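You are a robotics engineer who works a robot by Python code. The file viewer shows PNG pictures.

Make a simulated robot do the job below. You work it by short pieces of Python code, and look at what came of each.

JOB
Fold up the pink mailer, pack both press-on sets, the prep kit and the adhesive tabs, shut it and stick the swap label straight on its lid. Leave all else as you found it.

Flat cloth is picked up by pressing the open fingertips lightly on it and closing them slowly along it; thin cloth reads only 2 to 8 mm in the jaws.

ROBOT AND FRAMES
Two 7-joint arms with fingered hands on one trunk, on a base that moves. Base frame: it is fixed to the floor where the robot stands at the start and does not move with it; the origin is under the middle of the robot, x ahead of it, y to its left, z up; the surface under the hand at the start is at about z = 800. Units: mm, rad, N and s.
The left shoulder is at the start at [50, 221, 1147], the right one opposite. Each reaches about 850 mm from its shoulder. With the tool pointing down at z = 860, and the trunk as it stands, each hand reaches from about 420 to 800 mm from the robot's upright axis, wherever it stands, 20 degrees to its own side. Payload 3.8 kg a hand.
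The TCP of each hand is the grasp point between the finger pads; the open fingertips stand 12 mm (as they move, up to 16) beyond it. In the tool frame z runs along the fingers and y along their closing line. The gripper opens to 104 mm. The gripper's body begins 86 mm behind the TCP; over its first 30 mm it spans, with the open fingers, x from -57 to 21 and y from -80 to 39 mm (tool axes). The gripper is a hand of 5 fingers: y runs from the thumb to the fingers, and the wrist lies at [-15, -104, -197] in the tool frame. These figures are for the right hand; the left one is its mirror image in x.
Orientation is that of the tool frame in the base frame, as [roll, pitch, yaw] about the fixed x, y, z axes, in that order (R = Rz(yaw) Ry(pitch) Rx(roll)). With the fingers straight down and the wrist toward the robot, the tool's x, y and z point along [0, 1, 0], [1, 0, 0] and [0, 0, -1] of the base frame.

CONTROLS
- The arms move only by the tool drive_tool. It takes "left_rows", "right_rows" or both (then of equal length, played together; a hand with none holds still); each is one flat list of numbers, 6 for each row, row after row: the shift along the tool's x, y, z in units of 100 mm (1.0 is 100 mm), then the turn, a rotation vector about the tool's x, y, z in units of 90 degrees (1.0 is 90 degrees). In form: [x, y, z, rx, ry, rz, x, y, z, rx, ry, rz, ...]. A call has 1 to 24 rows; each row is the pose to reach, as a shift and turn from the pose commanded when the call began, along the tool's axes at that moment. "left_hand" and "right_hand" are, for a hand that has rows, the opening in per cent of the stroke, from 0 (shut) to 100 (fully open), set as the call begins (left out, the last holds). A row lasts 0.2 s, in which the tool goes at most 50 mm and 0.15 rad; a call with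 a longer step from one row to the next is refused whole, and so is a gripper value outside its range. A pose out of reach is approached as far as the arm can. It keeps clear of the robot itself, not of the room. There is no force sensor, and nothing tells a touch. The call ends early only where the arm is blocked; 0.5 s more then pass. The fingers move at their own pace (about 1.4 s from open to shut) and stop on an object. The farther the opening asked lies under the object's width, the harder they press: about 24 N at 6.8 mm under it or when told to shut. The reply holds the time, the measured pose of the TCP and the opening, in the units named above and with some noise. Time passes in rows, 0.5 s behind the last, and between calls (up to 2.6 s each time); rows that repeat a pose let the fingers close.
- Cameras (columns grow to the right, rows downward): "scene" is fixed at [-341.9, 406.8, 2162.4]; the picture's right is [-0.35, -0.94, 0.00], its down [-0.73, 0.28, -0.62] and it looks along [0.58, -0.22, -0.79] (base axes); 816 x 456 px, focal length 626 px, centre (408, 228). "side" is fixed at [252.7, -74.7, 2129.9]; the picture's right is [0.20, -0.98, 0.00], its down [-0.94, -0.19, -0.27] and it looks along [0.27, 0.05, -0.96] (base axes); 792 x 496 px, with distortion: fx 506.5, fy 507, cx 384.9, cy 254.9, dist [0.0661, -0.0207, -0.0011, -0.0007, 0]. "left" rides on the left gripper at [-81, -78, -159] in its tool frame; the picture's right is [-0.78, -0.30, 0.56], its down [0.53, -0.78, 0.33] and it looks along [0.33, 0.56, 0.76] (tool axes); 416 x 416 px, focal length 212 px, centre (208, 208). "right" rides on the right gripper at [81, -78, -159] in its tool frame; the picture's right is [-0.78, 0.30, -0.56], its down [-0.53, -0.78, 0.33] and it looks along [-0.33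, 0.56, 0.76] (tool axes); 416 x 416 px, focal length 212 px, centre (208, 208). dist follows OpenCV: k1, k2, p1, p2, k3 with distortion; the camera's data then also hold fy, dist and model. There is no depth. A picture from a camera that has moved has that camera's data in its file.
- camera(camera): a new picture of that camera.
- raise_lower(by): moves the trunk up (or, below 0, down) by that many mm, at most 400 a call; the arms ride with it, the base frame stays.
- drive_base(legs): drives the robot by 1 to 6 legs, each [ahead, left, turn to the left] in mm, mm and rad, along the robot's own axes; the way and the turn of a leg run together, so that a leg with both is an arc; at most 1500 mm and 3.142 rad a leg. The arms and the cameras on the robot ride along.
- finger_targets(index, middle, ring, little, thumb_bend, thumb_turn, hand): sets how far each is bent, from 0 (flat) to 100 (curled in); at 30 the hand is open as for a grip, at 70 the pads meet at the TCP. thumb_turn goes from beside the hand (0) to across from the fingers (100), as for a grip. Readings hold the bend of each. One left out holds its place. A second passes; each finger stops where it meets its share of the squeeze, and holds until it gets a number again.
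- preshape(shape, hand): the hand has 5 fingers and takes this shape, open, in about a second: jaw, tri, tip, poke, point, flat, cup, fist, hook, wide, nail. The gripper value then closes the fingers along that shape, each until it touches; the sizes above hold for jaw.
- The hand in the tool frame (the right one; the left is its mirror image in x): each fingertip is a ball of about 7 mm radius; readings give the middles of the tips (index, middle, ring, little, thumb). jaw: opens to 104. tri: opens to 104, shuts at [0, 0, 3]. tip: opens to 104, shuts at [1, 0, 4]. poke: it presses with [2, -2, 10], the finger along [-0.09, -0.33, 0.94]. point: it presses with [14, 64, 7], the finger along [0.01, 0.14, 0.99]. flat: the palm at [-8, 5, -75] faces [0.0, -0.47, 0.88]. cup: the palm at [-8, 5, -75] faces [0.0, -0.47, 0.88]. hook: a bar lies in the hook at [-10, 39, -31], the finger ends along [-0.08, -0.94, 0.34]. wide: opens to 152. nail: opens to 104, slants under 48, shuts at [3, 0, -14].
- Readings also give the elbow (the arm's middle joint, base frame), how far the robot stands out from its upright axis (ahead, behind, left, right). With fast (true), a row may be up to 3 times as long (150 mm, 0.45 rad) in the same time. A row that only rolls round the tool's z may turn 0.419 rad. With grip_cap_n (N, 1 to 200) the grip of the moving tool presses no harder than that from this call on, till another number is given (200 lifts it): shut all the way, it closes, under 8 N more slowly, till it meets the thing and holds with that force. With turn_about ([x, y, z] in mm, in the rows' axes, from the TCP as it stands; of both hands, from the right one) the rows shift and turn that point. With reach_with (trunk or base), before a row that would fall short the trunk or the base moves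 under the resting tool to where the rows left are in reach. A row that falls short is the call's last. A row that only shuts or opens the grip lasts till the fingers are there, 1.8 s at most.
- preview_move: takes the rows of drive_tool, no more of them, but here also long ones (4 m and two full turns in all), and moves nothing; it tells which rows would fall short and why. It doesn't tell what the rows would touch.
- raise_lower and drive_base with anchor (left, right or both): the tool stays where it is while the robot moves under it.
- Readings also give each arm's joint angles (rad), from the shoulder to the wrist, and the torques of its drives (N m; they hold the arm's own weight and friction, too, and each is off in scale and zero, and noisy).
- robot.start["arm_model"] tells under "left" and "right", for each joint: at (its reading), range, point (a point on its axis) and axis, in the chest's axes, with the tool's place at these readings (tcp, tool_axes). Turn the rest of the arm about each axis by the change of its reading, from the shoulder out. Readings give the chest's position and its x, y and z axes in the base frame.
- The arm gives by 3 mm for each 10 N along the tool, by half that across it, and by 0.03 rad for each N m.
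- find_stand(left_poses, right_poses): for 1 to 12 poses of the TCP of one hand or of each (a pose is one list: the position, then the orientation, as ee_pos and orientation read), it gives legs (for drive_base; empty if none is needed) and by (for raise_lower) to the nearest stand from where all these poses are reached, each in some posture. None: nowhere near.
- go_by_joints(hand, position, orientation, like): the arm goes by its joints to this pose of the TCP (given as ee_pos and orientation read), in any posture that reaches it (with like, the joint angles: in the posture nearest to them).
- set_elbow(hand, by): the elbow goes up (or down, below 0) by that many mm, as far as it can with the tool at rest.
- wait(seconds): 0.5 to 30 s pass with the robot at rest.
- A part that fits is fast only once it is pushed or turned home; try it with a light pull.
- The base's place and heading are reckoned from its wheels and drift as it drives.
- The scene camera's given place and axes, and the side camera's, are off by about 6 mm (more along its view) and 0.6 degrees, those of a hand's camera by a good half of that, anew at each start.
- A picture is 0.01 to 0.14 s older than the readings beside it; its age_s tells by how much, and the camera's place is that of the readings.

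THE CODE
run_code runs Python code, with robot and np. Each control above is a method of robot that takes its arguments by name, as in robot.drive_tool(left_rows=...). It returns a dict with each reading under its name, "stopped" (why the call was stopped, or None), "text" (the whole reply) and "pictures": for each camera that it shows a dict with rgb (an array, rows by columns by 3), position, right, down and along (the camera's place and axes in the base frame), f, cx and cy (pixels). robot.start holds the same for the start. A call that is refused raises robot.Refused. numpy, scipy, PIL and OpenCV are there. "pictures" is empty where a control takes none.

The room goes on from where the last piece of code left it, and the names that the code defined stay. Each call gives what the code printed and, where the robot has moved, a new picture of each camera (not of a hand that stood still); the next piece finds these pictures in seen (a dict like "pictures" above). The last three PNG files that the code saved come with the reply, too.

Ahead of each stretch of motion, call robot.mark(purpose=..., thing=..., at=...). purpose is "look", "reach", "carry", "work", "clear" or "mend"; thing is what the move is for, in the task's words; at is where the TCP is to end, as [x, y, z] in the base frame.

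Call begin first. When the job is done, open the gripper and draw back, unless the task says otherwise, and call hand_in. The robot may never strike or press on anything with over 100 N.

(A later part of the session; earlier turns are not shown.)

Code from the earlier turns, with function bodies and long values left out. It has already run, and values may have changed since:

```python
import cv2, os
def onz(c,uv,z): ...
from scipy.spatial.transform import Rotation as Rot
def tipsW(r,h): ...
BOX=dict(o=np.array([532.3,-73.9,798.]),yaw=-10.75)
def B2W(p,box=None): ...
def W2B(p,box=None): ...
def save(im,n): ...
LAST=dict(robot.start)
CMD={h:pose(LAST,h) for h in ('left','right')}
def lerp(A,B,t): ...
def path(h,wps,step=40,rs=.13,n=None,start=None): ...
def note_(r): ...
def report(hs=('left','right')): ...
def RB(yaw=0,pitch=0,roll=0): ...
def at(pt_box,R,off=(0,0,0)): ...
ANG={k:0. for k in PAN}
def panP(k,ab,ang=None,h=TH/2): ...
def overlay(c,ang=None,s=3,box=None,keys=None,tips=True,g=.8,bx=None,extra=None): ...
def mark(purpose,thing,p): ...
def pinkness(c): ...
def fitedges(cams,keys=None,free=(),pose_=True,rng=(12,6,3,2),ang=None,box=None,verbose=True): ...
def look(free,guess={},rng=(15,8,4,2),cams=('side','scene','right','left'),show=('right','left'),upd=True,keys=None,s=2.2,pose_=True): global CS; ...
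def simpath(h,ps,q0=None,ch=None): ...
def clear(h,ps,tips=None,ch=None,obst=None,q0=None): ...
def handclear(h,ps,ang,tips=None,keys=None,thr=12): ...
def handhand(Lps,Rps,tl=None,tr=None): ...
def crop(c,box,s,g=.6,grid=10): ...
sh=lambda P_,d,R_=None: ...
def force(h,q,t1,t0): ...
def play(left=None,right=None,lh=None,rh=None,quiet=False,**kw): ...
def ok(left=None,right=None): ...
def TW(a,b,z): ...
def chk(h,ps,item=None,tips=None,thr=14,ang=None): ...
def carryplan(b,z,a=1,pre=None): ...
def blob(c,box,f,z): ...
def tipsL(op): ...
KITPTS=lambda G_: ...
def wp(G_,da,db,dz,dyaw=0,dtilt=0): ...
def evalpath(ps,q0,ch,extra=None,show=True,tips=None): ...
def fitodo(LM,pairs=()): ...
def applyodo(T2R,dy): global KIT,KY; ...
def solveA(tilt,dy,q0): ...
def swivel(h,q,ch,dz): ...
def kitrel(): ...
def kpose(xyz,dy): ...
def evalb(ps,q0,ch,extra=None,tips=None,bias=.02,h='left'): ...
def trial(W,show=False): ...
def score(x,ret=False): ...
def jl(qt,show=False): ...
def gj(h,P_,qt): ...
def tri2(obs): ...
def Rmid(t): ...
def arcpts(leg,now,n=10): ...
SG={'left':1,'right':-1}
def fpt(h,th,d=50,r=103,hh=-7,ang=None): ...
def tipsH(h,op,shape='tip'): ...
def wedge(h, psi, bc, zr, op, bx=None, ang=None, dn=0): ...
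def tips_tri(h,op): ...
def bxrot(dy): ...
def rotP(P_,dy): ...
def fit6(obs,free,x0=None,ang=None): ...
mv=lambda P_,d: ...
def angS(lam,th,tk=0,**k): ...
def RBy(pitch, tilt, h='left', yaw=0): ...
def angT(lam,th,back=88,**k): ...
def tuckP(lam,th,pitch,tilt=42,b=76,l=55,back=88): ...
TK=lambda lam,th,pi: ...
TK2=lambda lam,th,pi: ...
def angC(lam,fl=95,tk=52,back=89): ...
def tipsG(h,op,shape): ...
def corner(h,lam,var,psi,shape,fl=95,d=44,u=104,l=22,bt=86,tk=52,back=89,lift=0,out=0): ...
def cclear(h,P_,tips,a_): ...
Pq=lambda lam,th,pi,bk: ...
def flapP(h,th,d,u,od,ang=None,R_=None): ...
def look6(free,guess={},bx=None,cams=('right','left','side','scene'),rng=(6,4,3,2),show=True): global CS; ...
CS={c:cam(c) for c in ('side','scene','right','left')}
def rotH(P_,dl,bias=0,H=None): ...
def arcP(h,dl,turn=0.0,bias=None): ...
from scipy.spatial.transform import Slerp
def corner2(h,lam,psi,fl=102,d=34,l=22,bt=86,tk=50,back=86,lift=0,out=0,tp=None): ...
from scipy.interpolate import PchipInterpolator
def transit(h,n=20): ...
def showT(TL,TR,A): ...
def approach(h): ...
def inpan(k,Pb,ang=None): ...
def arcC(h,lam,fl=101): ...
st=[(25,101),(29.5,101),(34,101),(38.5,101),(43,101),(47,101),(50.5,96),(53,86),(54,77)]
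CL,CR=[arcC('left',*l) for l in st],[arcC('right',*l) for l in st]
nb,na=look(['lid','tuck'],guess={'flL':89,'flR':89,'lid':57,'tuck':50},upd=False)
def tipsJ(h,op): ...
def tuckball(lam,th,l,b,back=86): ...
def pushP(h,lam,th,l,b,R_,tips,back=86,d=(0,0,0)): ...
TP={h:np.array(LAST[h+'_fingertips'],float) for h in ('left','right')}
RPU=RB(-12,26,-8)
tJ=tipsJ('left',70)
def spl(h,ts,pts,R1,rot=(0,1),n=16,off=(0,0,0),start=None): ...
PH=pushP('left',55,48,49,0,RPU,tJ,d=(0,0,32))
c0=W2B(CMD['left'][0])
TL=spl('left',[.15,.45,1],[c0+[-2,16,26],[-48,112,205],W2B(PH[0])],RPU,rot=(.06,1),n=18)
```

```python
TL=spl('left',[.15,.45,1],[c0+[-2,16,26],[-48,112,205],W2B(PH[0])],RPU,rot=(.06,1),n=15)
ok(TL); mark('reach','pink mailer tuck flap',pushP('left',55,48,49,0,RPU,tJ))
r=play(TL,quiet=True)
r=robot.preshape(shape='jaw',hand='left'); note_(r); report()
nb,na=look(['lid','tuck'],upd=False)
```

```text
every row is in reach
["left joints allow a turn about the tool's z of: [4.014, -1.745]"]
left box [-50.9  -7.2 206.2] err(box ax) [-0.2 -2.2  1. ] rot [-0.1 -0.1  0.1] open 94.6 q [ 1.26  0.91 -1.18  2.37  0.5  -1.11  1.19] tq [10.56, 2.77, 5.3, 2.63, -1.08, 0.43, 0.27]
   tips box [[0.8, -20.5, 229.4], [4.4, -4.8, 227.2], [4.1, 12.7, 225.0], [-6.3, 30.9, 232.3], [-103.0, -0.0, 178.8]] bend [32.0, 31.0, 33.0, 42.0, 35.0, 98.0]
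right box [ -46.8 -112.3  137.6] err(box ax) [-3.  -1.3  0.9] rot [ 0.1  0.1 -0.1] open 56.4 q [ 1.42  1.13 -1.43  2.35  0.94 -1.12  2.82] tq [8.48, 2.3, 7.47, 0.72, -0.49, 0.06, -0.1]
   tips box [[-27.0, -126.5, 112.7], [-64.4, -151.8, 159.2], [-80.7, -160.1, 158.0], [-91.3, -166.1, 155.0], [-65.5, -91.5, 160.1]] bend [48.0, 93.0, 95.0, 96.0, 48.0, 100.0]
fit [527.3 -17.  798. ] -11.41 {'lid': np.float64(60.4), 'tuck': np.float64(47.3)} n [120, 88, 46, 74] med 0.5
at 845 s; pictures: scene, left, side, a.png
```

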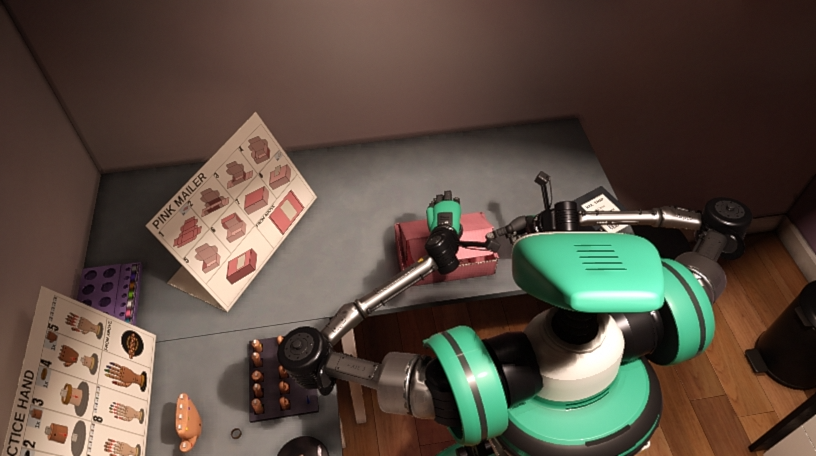

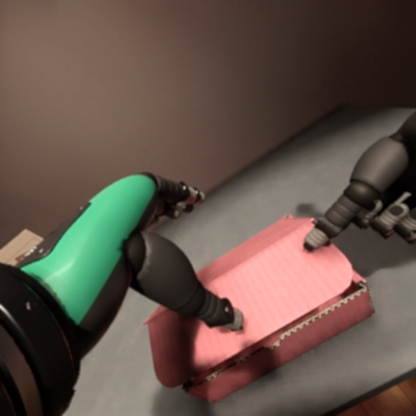

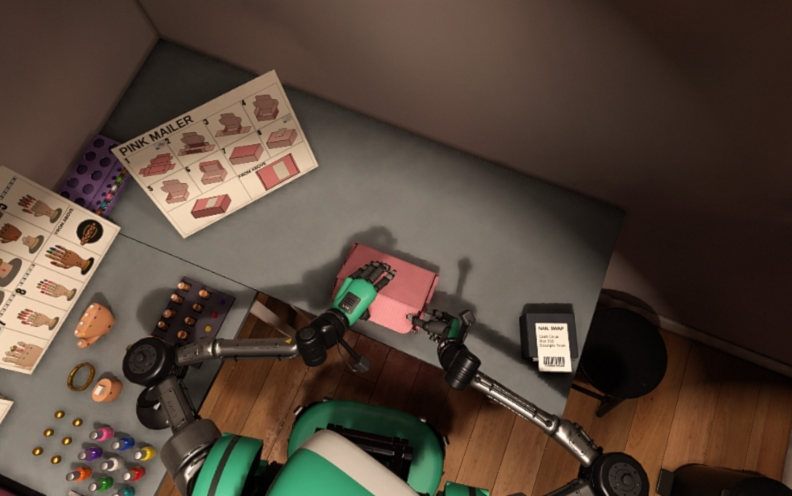

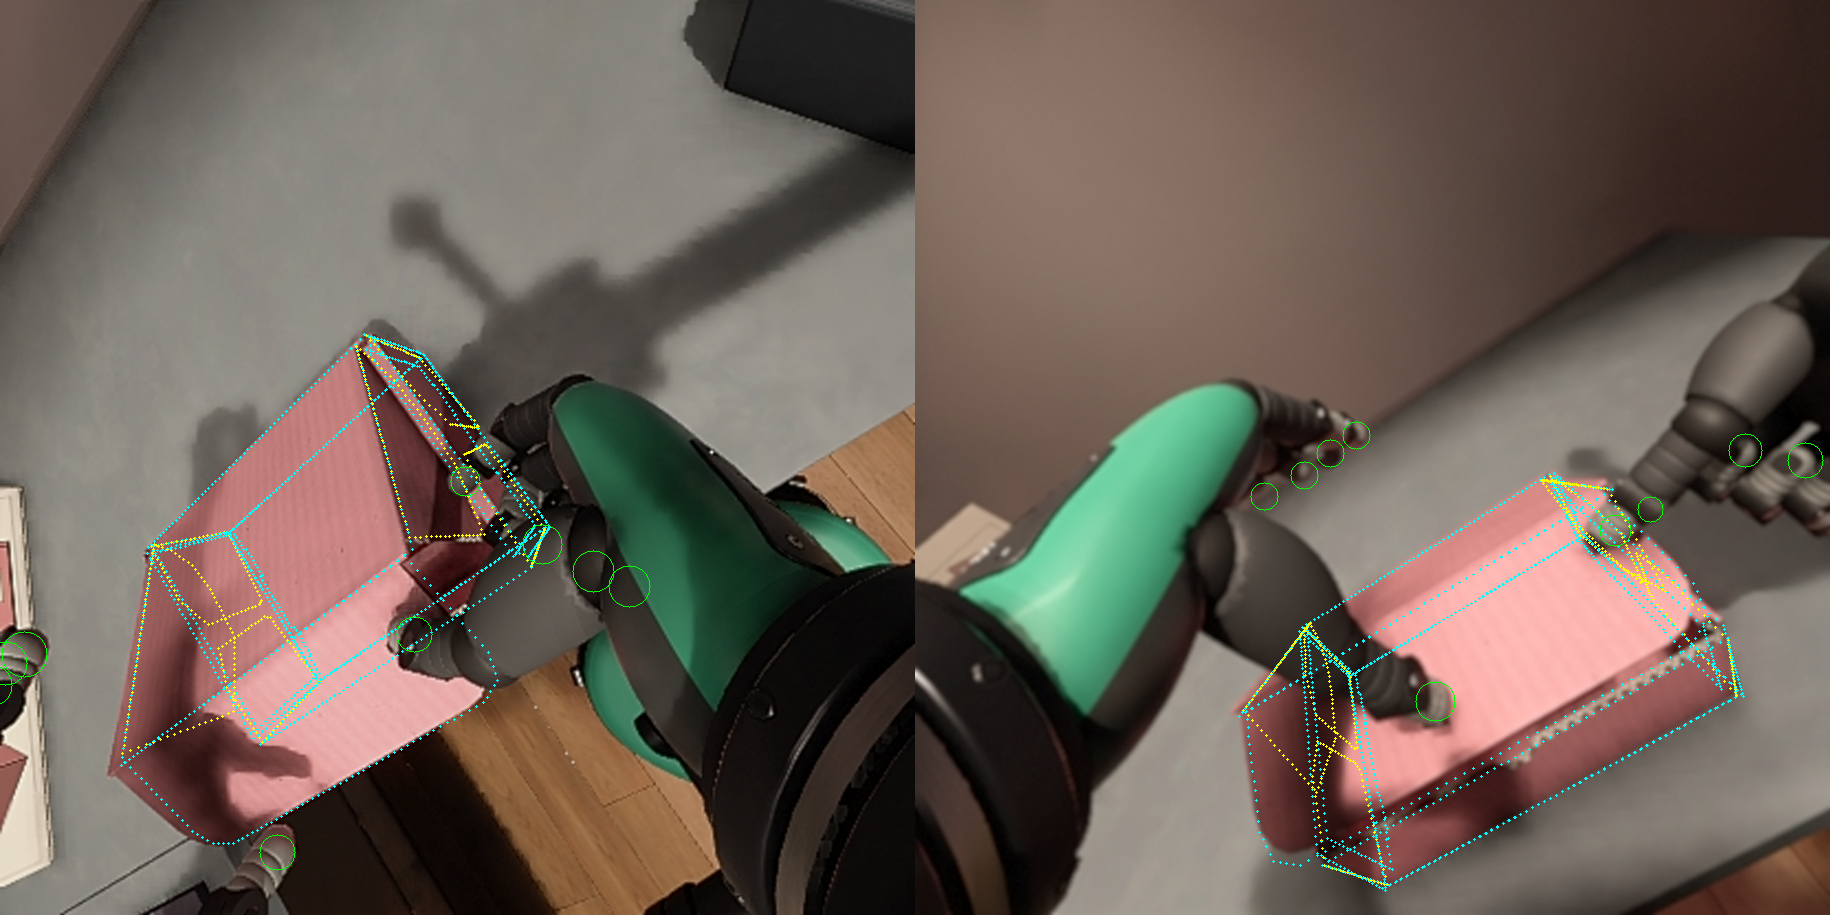

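```python
BOX.update(o=np.array([526.8,-17.2,798.]),yaw=-11.4); ANG.update(lid=59.5,tuck=47.5)
print(LAST['left_fingertips'],tipsJ('left',94.6).round(1))
RST=RB(90,0,-4); tS=tipsG('right',80,'tip')
PS=at([92,-15,56],RST,[0,0,3.5]); print(W2B(PS[0]+tS@RST.T).round(0))
c0=W2B(CMD['right'][0])
TR=spl('right',[.1,.33,.62,.8,.93,1],[c0+[0,-16,24],[0,-135,200],[95,-70,175],[108,-25,110],[104,-15,64],W2B(PS[0])],RST,rot=(.04,.84),n=24)
TP['right']=tS
showT([],TR,{**ANG,'tuck':54})
PL1=pushP('left',55.5,55,48,0,RPU,tJ)
print([handhand([PL1],[p],tJ,tS) for p in TR])
print([handhand([pushP('left',l,t,44,0,RPU,tJ)],[PS],tJ,tS) for l,t in((55,80),(55,110),(68,108))])
o=simpath('right',TR); print(np.array([x[0] for x in o]).round(2)[::3])
ok(None,TR)
```

```text
[[-5.6, 57.8, 3.1], [10.7, 58.1, 3.2], [27.9, 54.7, 1.2], [42.4, 46.3, -13.4], [0.1, -59.3, 1.7]] [[ -6.   54.3   3.1]
 [ 11.   54.3   4. ]
 [ 27.9  55.3   0. ]
 [ 42.9  52.8 -18.4]
 [ -0.  -55.3   2.1]]
[[ 92.  32.  56.]
 [ 97. -19. 107.]
 [113. -22. 117.]
 [123. -24. 124.]
 [ 92. -63.  56.]]
right turn 158 max step 0.143
0 [ -18. -140.  114.] [-70. -93. 178.] {}
1 [ -13. -144.  126.] [ -75. -102.  185.] {}
2 [  -8. -144.  138.] [ -78. -108.  191.] {}
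3 [  -0. -142.  150.] [ -77. -114.  197.] {}
4 [  11. -140.  162.] [ -73. -120.  203.] {}
5 [  23. -137.  173.] [ -65. -126.  208.] {}
6 [  35. -133.  182.] [ -56. -131.  210.] {}
7 [  46. -128.  186.] [ -46. -137.  209.] {}
8 [  58. -121.  188.] [ -33. -140.  205.] {}
9 [  72. -109.  189.] [ -17. -138.  200.] {}
10 [ 87. -94. 188.] [   1. -134.  195.] {}
11 [101. -77. 186.] [  21. -128.  189.] {}
12 [113. -61. 183.] [  39. -120.  182.] {}
13 [121. -44. 178.] [  55. -113.  175.] {}
14 [123. -30. 173.] [  66. -106.  169.] {}
15 [123. -16. 163.] [ 76. -98. 158.] {}
16 [122.  -1. 147.] [ 85. -89. 142.] {}
17 [119.  12. 129.] [ 94. -80. 125.] {}
18 [115.  21. 111.] [101. -73. 108.] {}
19 [109.  26.  93.] [107. -69.  93.] {}
20 [107.  30.  75.] [107. -65.  76.] {}
21 [105.  32.  62.] [105. -63.  63.] {}
22 [101.  32.  57.] [101. -63.  58.] {'back': (7.9, 19), 'lid': (7.9, 19)}
23 [92. 32. 56.] [ 92. -63.  56.] {'back': (-0.9, 19), 'lid': (-0.8, 19)}
right n 24 ikerr 0.0 q [ 1.45  0.38 -1.39  1.09  1.73 -1.01 -0.83] elbow [ 324. -339. 1076.] min elbow z 1076 {}
[78, 87, 93, 97, 99, 102, 105, 109, 109, 107, 103, 100, 99, 101, 103, 104, 102, 97, 87, 80, 72, 66, 63, 61]
[55, 35, 40]
[[ 1.44  1.16 -1.41  2.36  0.99 -1.12  2.78]
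 [ 1.5   1.25 -1.4   2.32  1.13 -0.98  2.22]
 [ 1.56  1.22 -1.38  2.15  1.36 -0.9   1.59]
 [ 1.57  1.08 -1.37  1.9   1.56 -0.88  0.94]
 [ 1.57  0.82 -1.35  1.55  1.71 -0.93  0.33]
 [ 1.56  0.6  -1.33  1.28  1.77 -1.02 -0.2 ]
 [ 1.52  0.41 -1.35  1.07  1.77 -1.06 -0.69]
 [ 1.47  0.34 -1.37  1.    1.75 -1.03 -0.88]]
every row is in reach
at 847 s; pictures: scene, side
```

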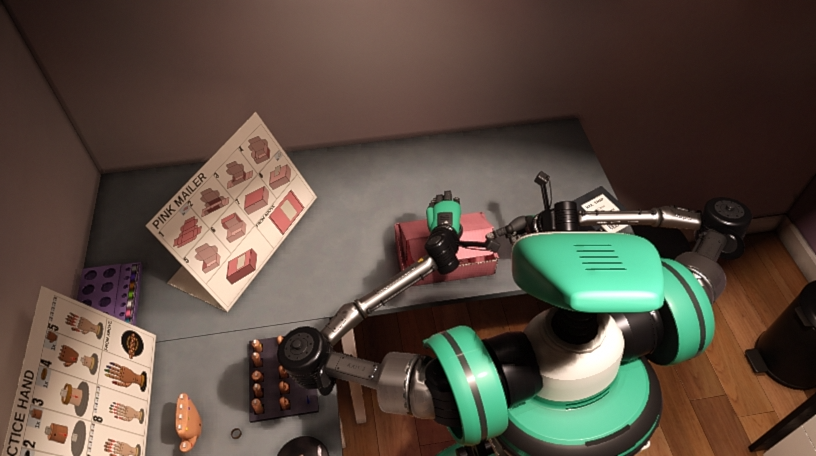

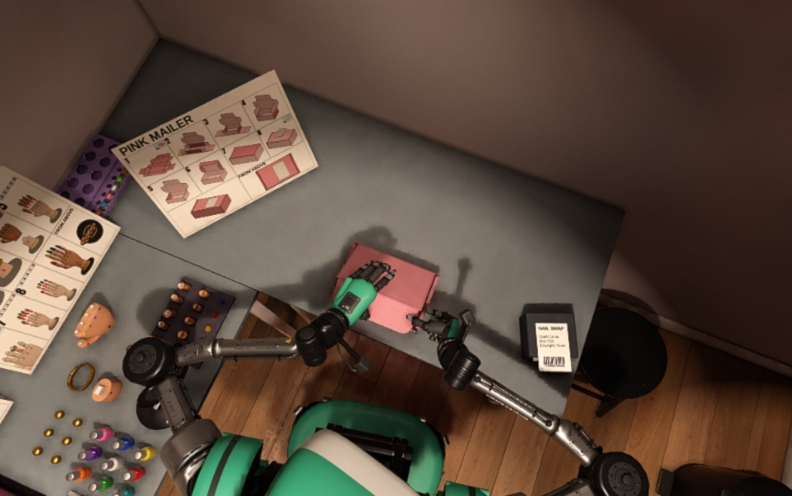

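```python
PL1=pushP('left',55.5,54,48,0,RPU,tJ)
L=[lerp(CMD['left'],PL1,t) for t in (.25,.55,.82,1)]
ok(L); r=play(L,lh=67,quiet=True); report(('left',))
print(inpan('tuck',W2B(tipsW(LAST,'left'))[4],{**ANG,'tuck':54})-[290.7,0,0], LAST['left_fingertips'])
nb,na=look(['lid','tuck'],guess={'tuck':53},upd=False)
```

```text
every row is in reach
["left joints allow a turn about the tool's z of: [0.698, -1.745]"]
left box [-48.2  -7.  169.1] err(box ax) [ 1.6 -2.   2.2] rot [-0.1  0.   0.1] open 67.8 q [ 1.2   0.92 -1.24  2.34  0.38 -1.04  1.22] tq [9.16, 2.49, 4.6, 3.12, -0.83, 0.34, 0.27]
   tips box [[-10.9, -18.9, 185.3], [-6.2, -2.4, 181.9], [-3.9, 13.6, 183.8], [-6.0, 31.4, 194.1], [-84.3, -2.4, 148.3]] bend [43.0, 43.0, 43.0, 44.0, 44.0, 99.0]
[[44.52195347 -2.36749868 -8.0377506 ]] [[-6.2, 41.8, 3.1], [11.2, 42.4, 4.5], [26.9, 43.3, 0.3], [42.3, 43.7, -13.5], [0.0, -41.8, 3.0]]
fit [526.9 -17.9 798. ] -10.93 {'lid': np.float64(59.6), 'tuck': np.float64(56.4)} n [104, 90, 42, 62] med 0.43
at 851 s; pictures: scene, left, side, a.png
```

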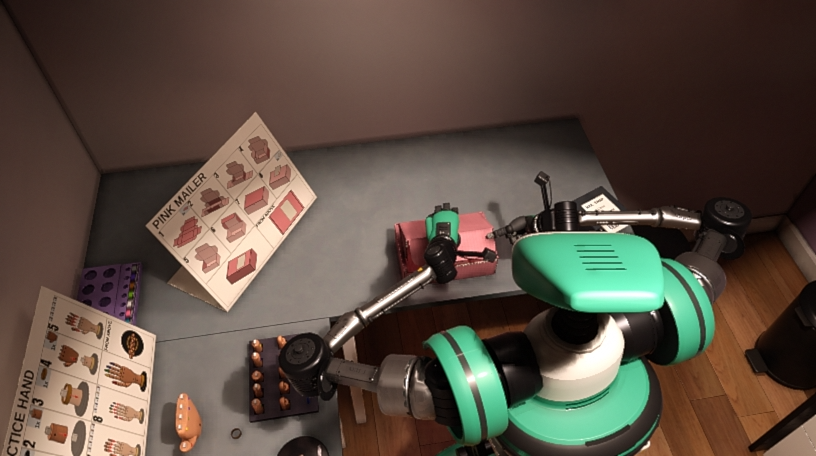

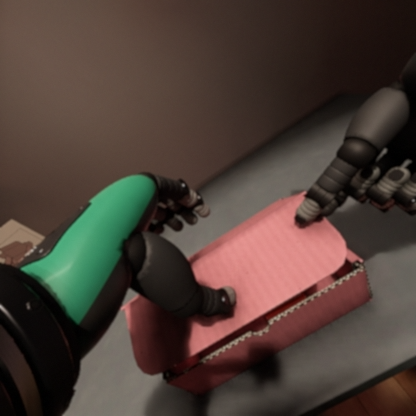

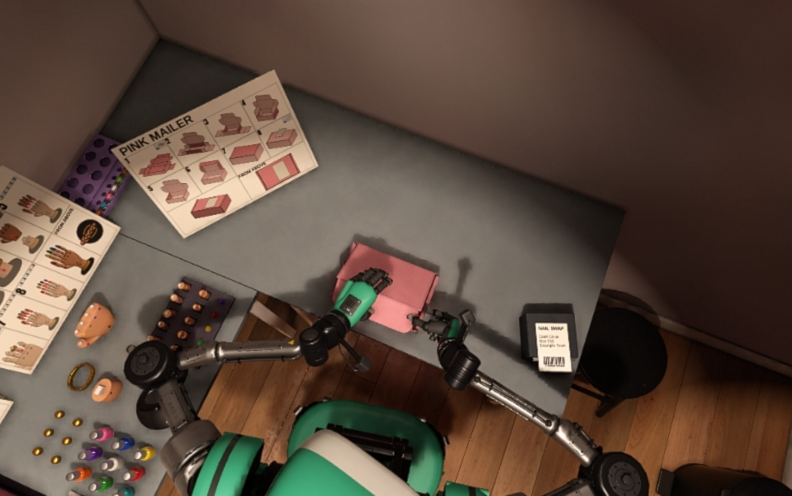

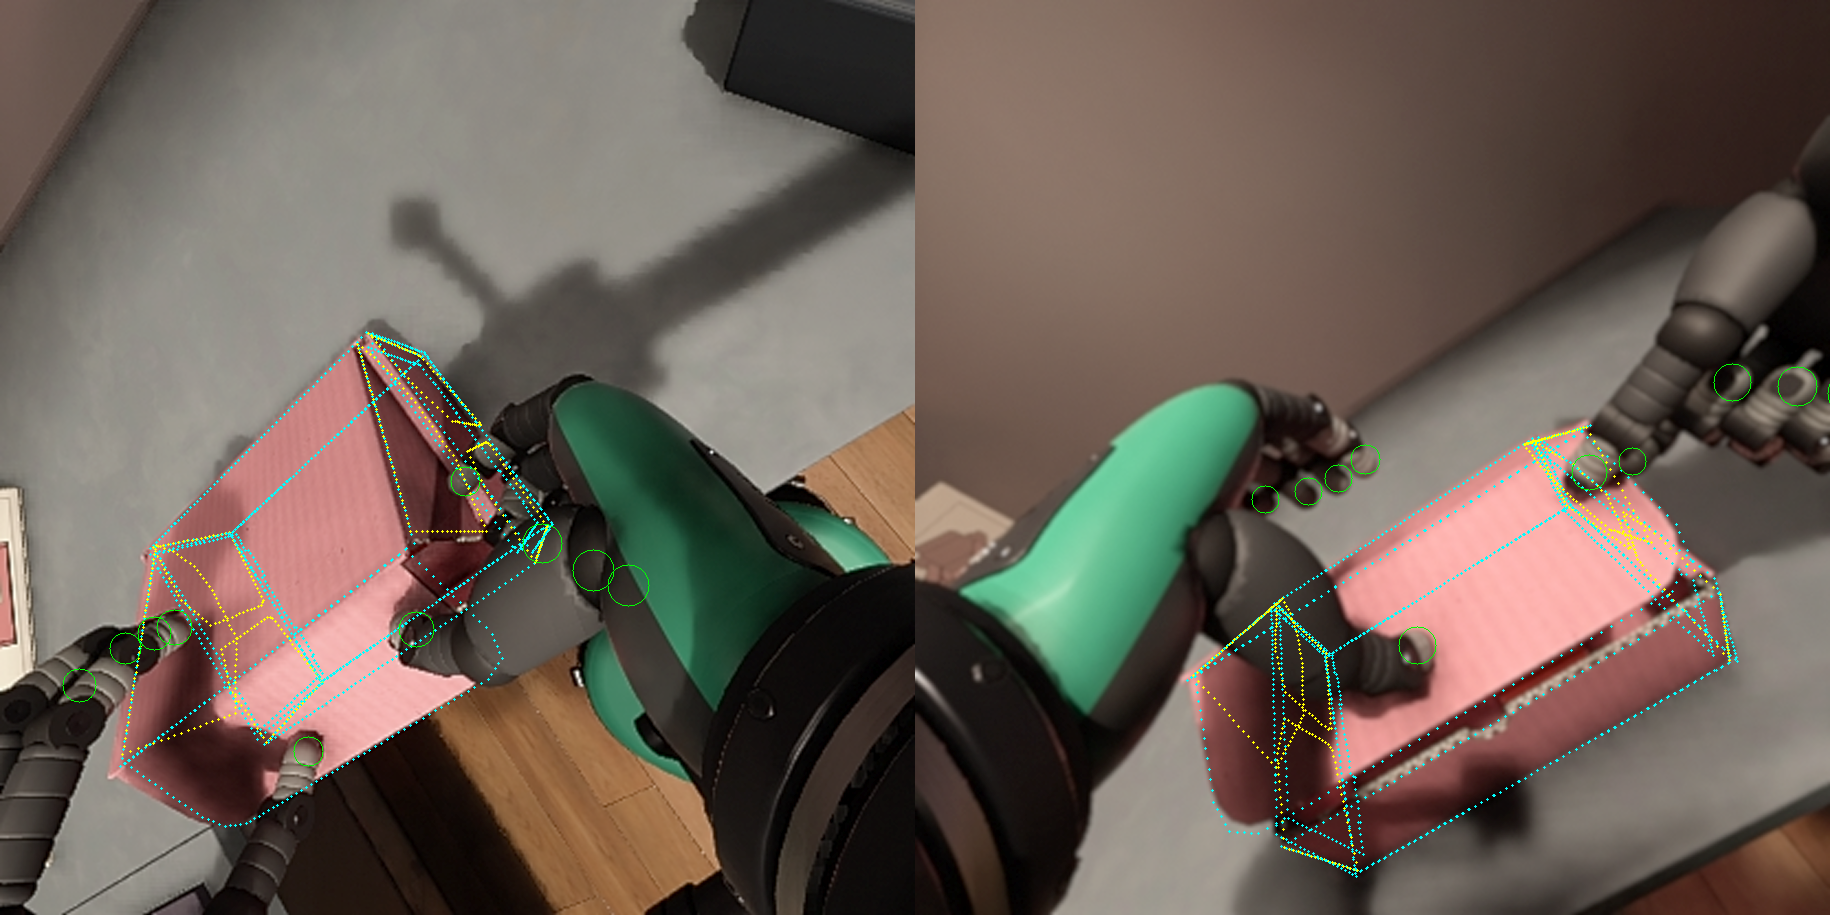

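```python
ok(None,TR[:22]); mark('reach','pink mailer back wall',PS)
r=play(None,TR[:22],rh=77,quiet=True); report()
nb,na=look(['lid','tuck'],guess={'tuck':56},upd=False)
```

```text
every row is in reach
["right joints allow a turn about the tool's z of: [1.222, -0.349]"]
left box [-50.9  -5.4 168.9] err(box ax) [-1.2 -0.4  2. ] rot [-0.1  0.   0.1] open 68.1 q [ 1.2   0.92 -1.24  2.35  0.38 -1.04  1.22] tq [10.07, 2.77, 4.52, 2.62, -0.92, 0.46, 0.24]
   tips box [[-13.7, -17.3, 185.1], [-9.0, -0.8, 181.7], [-6.7, 15.2, 183.6], [-8.7, 33.0, 193.9], [-87.8, 0.2, 147.9]] bend [43.0, 43.0, 43.0, 44.0, 44.0, 99.0]
right box [102.1 -16.6  67.1] err(box ax) [-2.6 -1.5  1.1] rot [0.2 0.  0. ] open 77.7 q [ 1.46  0.36 -1.36  1.03  1.73 -1.04 -0.87] tq [16.12, -0.15, 8.2, 2.0, 0.45, 0.54, -0.04]
   tips box [[102.2, 29.2, 62.5], [108.3, -20.8, 114.9], [123.2, -24.5, 125.0], [134.2, -25.3, 131.0], [102.3, -64.4, 63.9]] bend [40.0, 93.0, 95.0, 96.0, 40.0, 99.0]
fit [527.2 -18.8 798. ] -10.89 {'lid': np.float64(59.8), 'tuck': np.float64(58.2)} n [91, 98, 16, 69] med 0.37
at 855 s; pictures: scene, right, side, a.png
```

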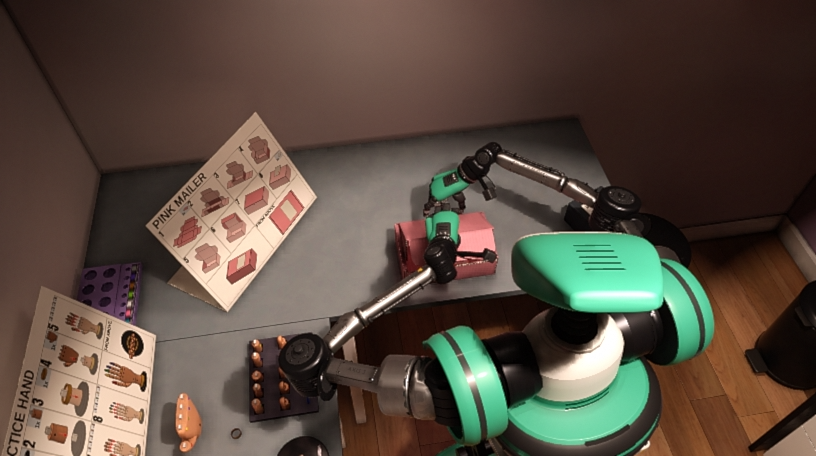

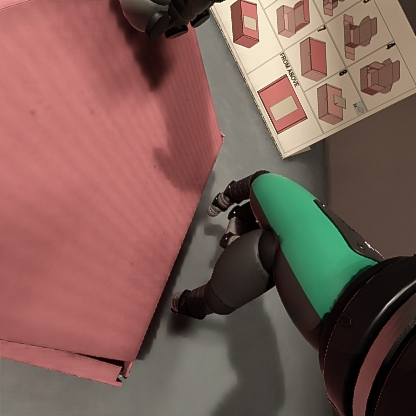

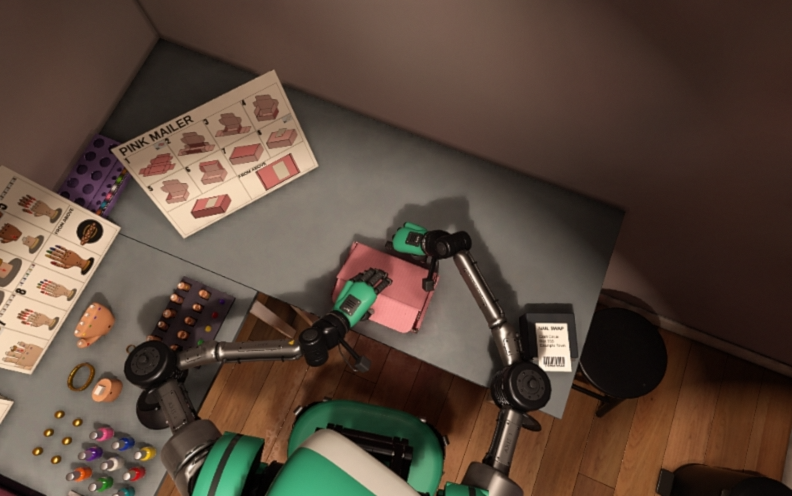

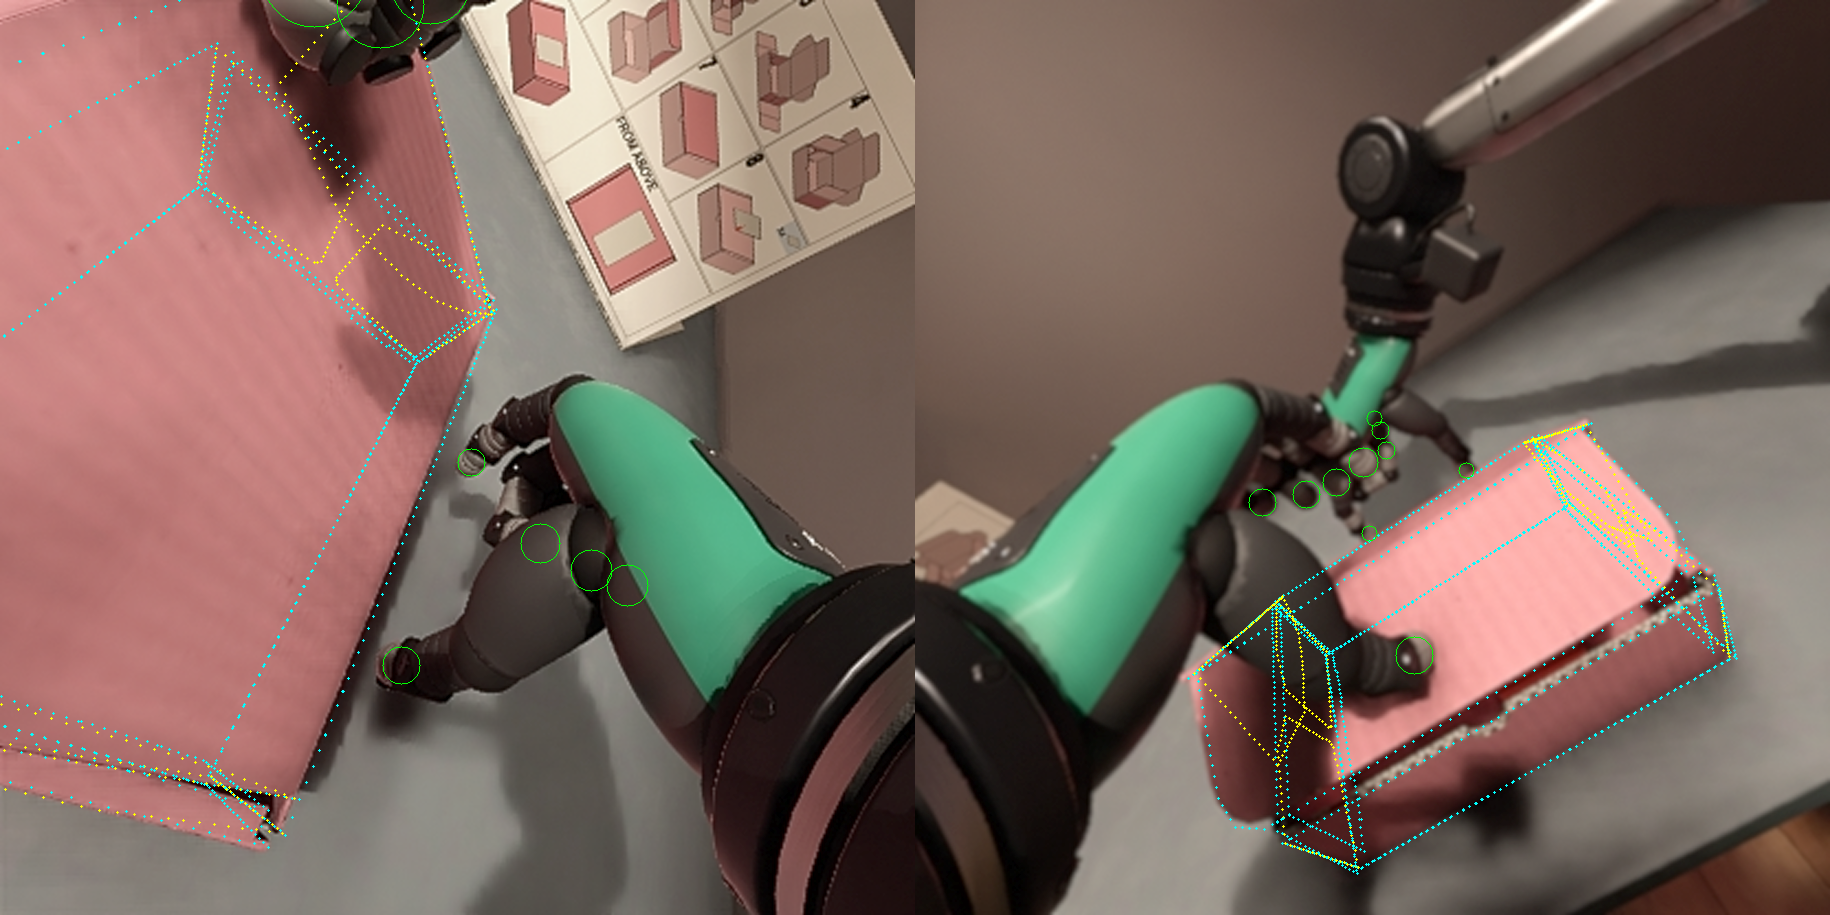

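```python
cR=CS['right']; cL=CS['left']
save(np.hstack([crop(cR,(100,120,260,400),4,g=.8,grid=20),crop(cL,(150,230,400,400),5,g=.7,grid=20).repeat(1,0)[:1120] if False else cv2.copyMakeBorder(crop(cL,(150,230,400,400),5,g=.7,grid=20),0,270,0,0,cv2.BORDER_CONSTANT)]),'a.png')
pk=pinkness(cR)
for v in (150,180,210,240,270,300,330,355):
    row=pk[v]; xs=np.arange(110,240); g=row[xs]-row[xs+2]; x=xs[g.argmax()]+1.5; print(v,x,W2B(onz(cR,(x,v+.5),798+74)).round(1))
```

```text
150 219.5 [76.3 92.5 74. ]
180 207.5 [77.  45.2 74. ]
210 196.5 [78.5  7.9 74. ]
240 183.5 [ 78.1 -23.8  74. ]
270 171.5 [ 78.5 -49.8  74. ]
300 158.5 [ 78.1 -72.   74. ]
330 146.5 [ 78.4 -90.8  74. ]
355 136.5 [  78.7 -104.6   74. ]
at 855 s; pictures: a.png
```

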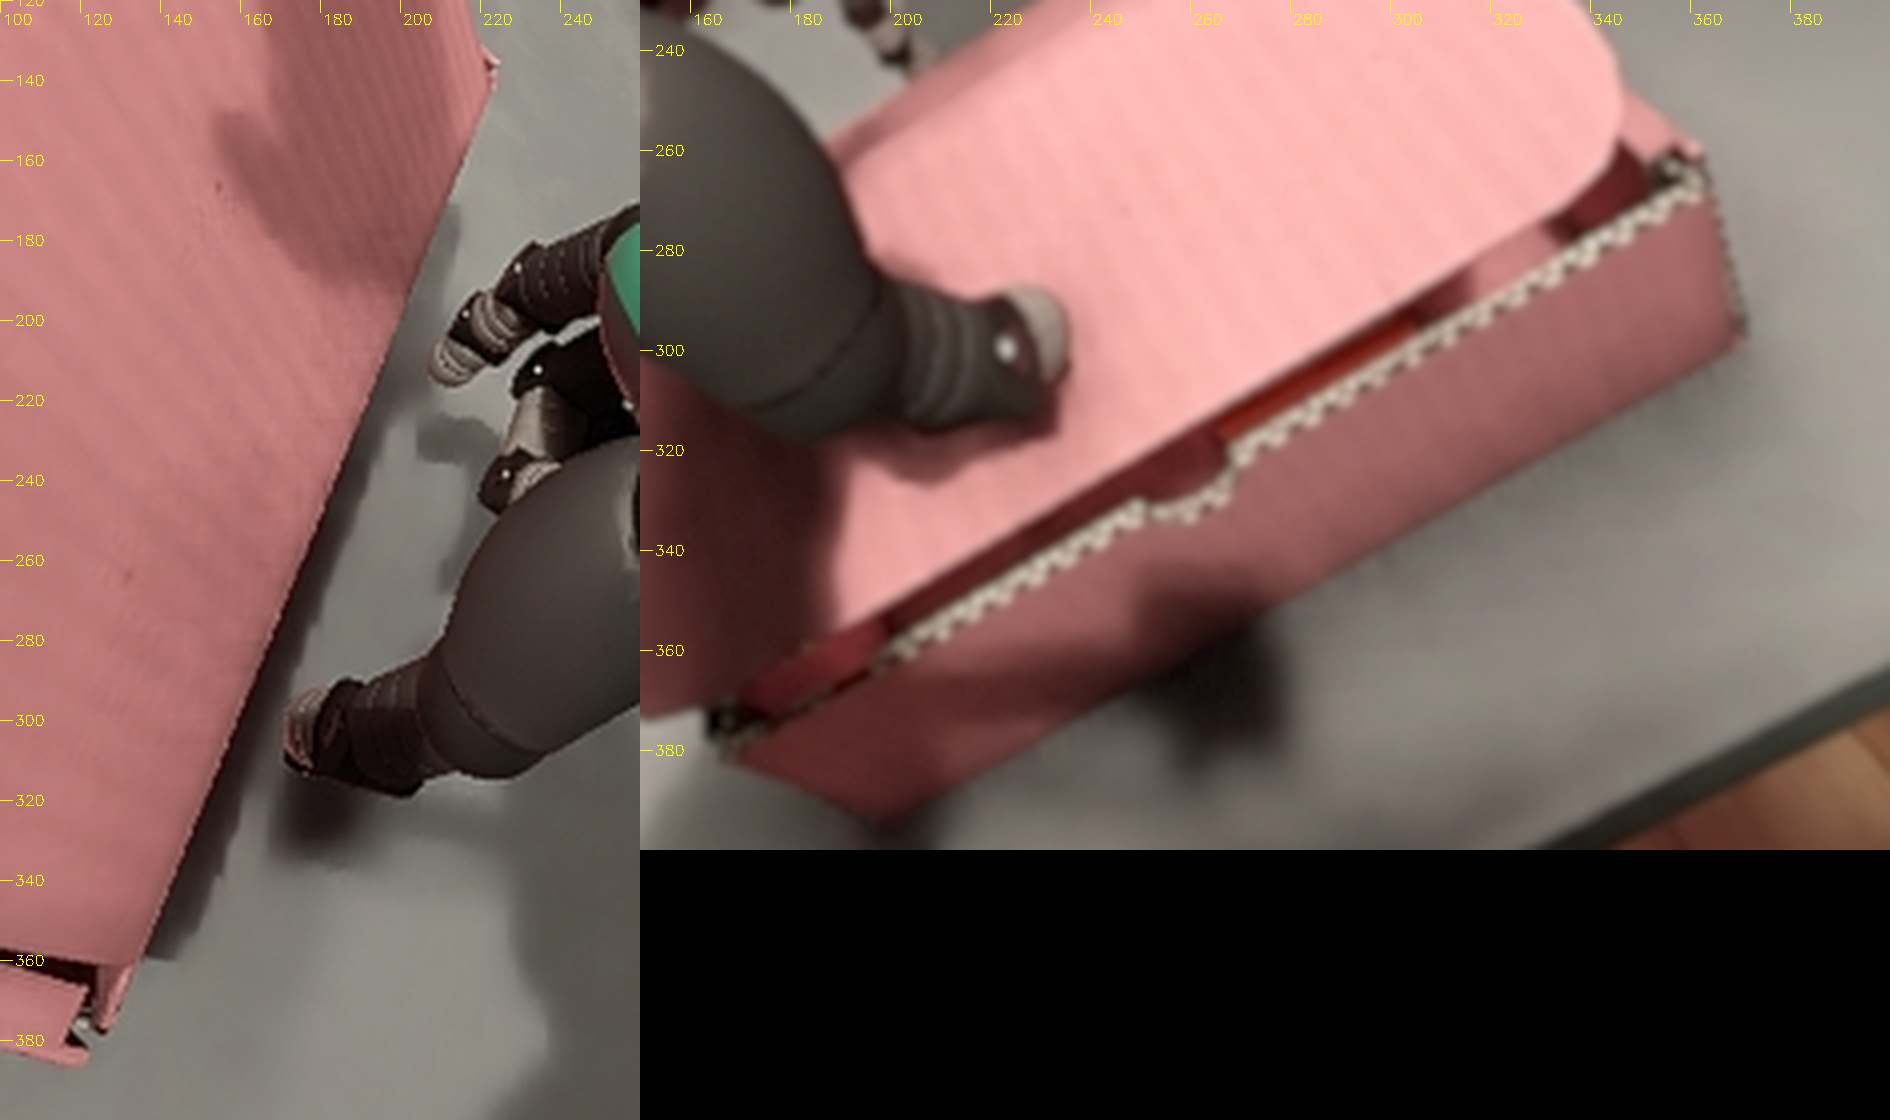

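```python
ANG.update(back=88,lid=57.8,tuck=58)
PS=at([89.5,-15,55],RST,[0,0,3.5])
tJ=np.array(LAST['left_fingertips'],float); tJ[4]=[0,-42.3,2.8]
cur=W2B(CMD['left'][0]+CMD['left'][1]@tJ[4]); print(cur,tuckball(55.8,58,45,0,88))
def pushD(lam,th,l,od,R_=None):
    n=tuckball(lam,th,l,0,88); r_=np.array([76.7,0,73])-n; r_/=np.linalg.norm(r_)
    return at(n+r_*od+[0,0,-1.5],RPU if R_ is None else R_,tJ[4])
st=[(55.5,64,44.5,0),(55,71,43.7,.5),(54.5,78,43,1.2),(54,85,42.2,2),(54,91,41.5,3),(54,96,41,4),(54,100,40.5,4.6),(54,103,40,5)]
L=[CMD['left']]*2+[pushD(*s) for s in st]; R=[lerp(CMD['right'],PS,.6)]+[PS]*(len(L)-1)
print([W2B(p[0]+p[1]@tJ[4]).round(0).tolist() for p in L])
ok(L,R); mark('work','pink mailer tuck flap',L[-1]); t0={h:LAST[h+'_joint torques'] for h in ('left','right')}
r=play(L,R,quiet=True); report()
for h in t0: print(h,force(h,LAST[h+'_joint angles'],LAST[h+'_joint torques'],t0[h]))
nb,na=look(['lid','tuck'],guess={'tuck':98,'lid':56},upd=False)
```

```text
[-86.37967204  -0.18957473 146.03882675] [-86.62420681   0.         143.31246717]
[[-86.0, -0.0, 146.0], [-86.0, -0.0, 146.0], [-84.0, 0.0, 138.0], [-81.0, 0.0, 135.0], [-76.0, 0.0, 132.0], [-71.0, 0.0, 129.0], [-67.0, 0.0, 126.0], [-63.0, 0.0, 124.0], [-60.0, -0.0, 122.0], [-58.0, 0.0, 121.0]]
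every row is in reach
["left joints allow a turn about the tool's z of: [0.698, -1.92]", "right joints allow a turn about the tool's z of: [1.222, -0.524]"]
left box [-22.2  -6.5 144.1] err(box ax) [-0.9 -1.7  2.2] rot [-0.   0.3 -0.1] open 67.9 q [ 1.19  0.87 -1.28  2.22  0.34 -0.96  1.22] tq [11.02, 2.47, 4.67, 2.07, -1.27, 0.25, 0.27]
   tips box [[15.2, -18.5, 160.2], [19.9, -2.0, 156.7], [22.2, 13.9, 158.6], [20.3, 31.8, 168.9], [-59.1, -0.9, 123.2]] bend [43.0, 43.0, 43.0, 44.0, 45.0, 99.0]
right box [ 88.6 -15.7  59.4] err(box ax) [-0.7 -0.7  0.9] rot [ 0.2  0.  -0.1] open 79.1 q [ 1.44  0.4  -1.37  1.12  1.7  -1.01 -0.81] tq [14.62, -1.65, 7.56, 2.65, 1.03, -0.28, -0.05]
   tips box [[88.6, 30.8, 55.1], [94.8, -19.9, 107.2], [109.6, -23.6, 117.3], [120.6, -24.4, 123.3], [88.7, -63.5, 56.2]] bend [39.0, 93.0, 95.0, 96.0, 40.0, 99.0]
left (array([1.9, 0.3, 0.2]), array([ 0.5, -0.6, -0.3,  0.1, -0.1, -0.2,  0. ]))
right (array([-4. , -0.5, -0.6]), array([-0. , -0.5,  0.2, -0.4,  0.1, -0.1, -0.1]))
fit [527.4 -18.4 798. ] -11.22 {'lid': np.float64(56.0), 'tuck': np.float64(97.7)} n [109, 113, 21, 68] med 0.48
at 858 s; pictures: scene, right, left, side, a.png
```

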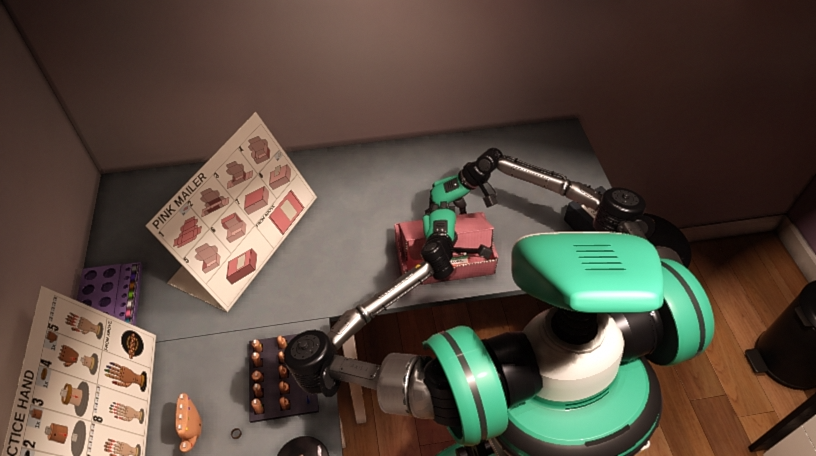

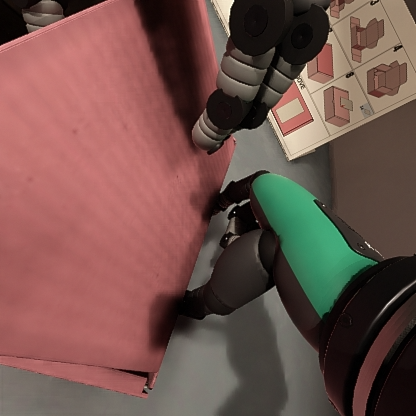

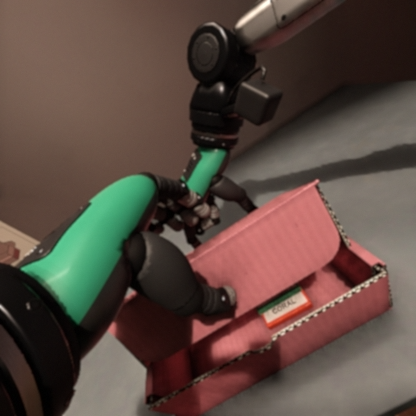

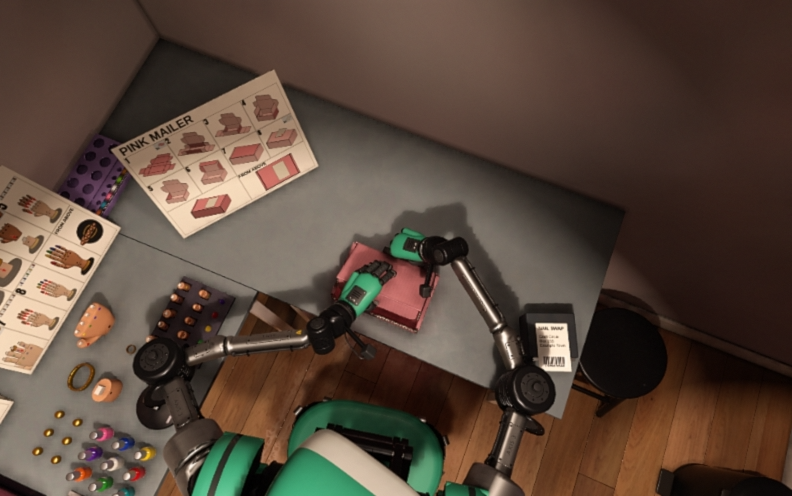

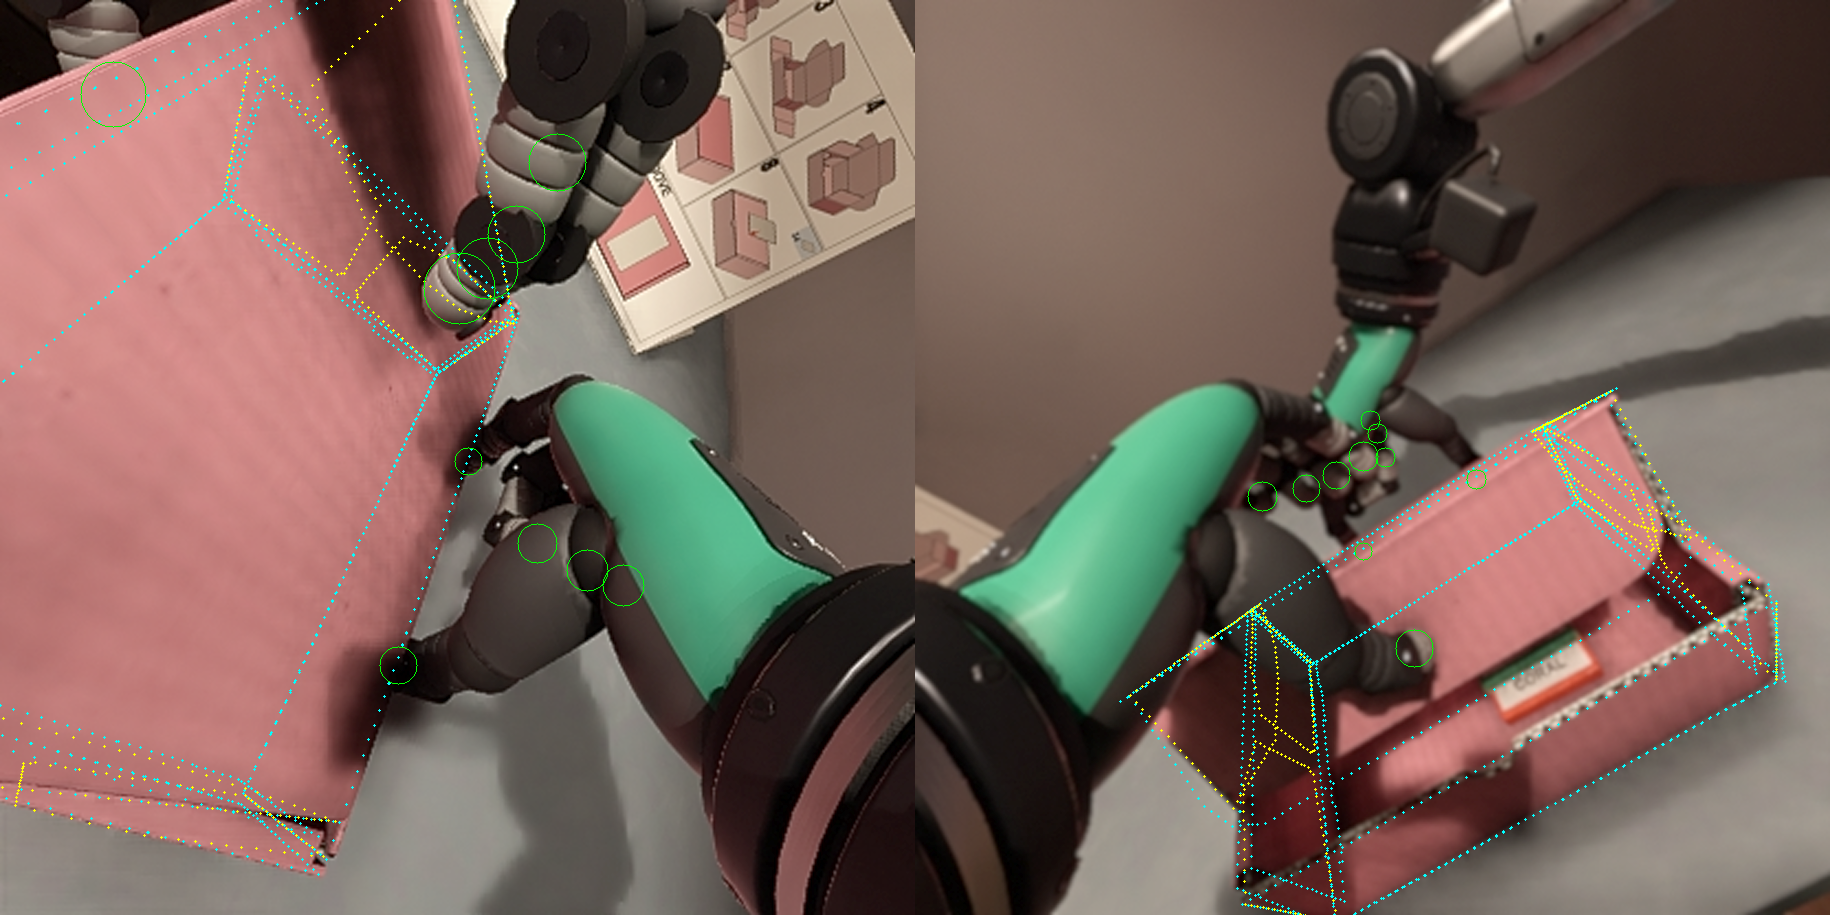

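```python
for g in ({'tuck':108,'lid':57},{'tuck':114,'lid':58}):
    b_,a_=fitedges([CS['left'],CS['right'],CS['side'],CS['scene']],free=['lid','tuck'],ang={**ANG,**g},rng=(8,5,3,2))
    b2,a2=fitedges([CS['left']],free=['lid','tuck','front'],ang={**ANG,**g},rng=(8,5,3,2))
print('tip',panP('tuck',[(359.5,0)],a_).round(1),'front rim',panP('front',[(-147.5,0)],a_).round(1))
save(overlay(CS['left'],a_,s=4,box=(90,160,416,416),bx=b_,keys=['lid','tuck','front']),'a.png')
```

```text
fit [527.5 -18.3 798. ] -11.19 {'lid': np.float64(57.0), 'tuck': np.float64(108.8)} n [85, 20, 96, 118] med 0.42
fit [529.2 -17.4 798. ] -11.02 {'lid': np.float64(56.6), 'tuck': np.float64(106.2), 'front': np.float64(83.4)} n [84] med 0.49
fit [527.5 -18.3 798. ] -11.22 {'lid': np.float64(57.8), 'tuck': np.float64(110.2)} n [84, 20, 97, 118] med 0.44
fit [527.6 -17.6 798. ] -11.02 {'lid': np.float64(58.0), 'tuck': np.float64(110.6), 'front': np.float64(84.6)} n [84] med 0.36
tip [[-58.9   0.   87.6]] front rim [[-81.2   0.   73.8]]
at 858 s; pictures: a.png
```

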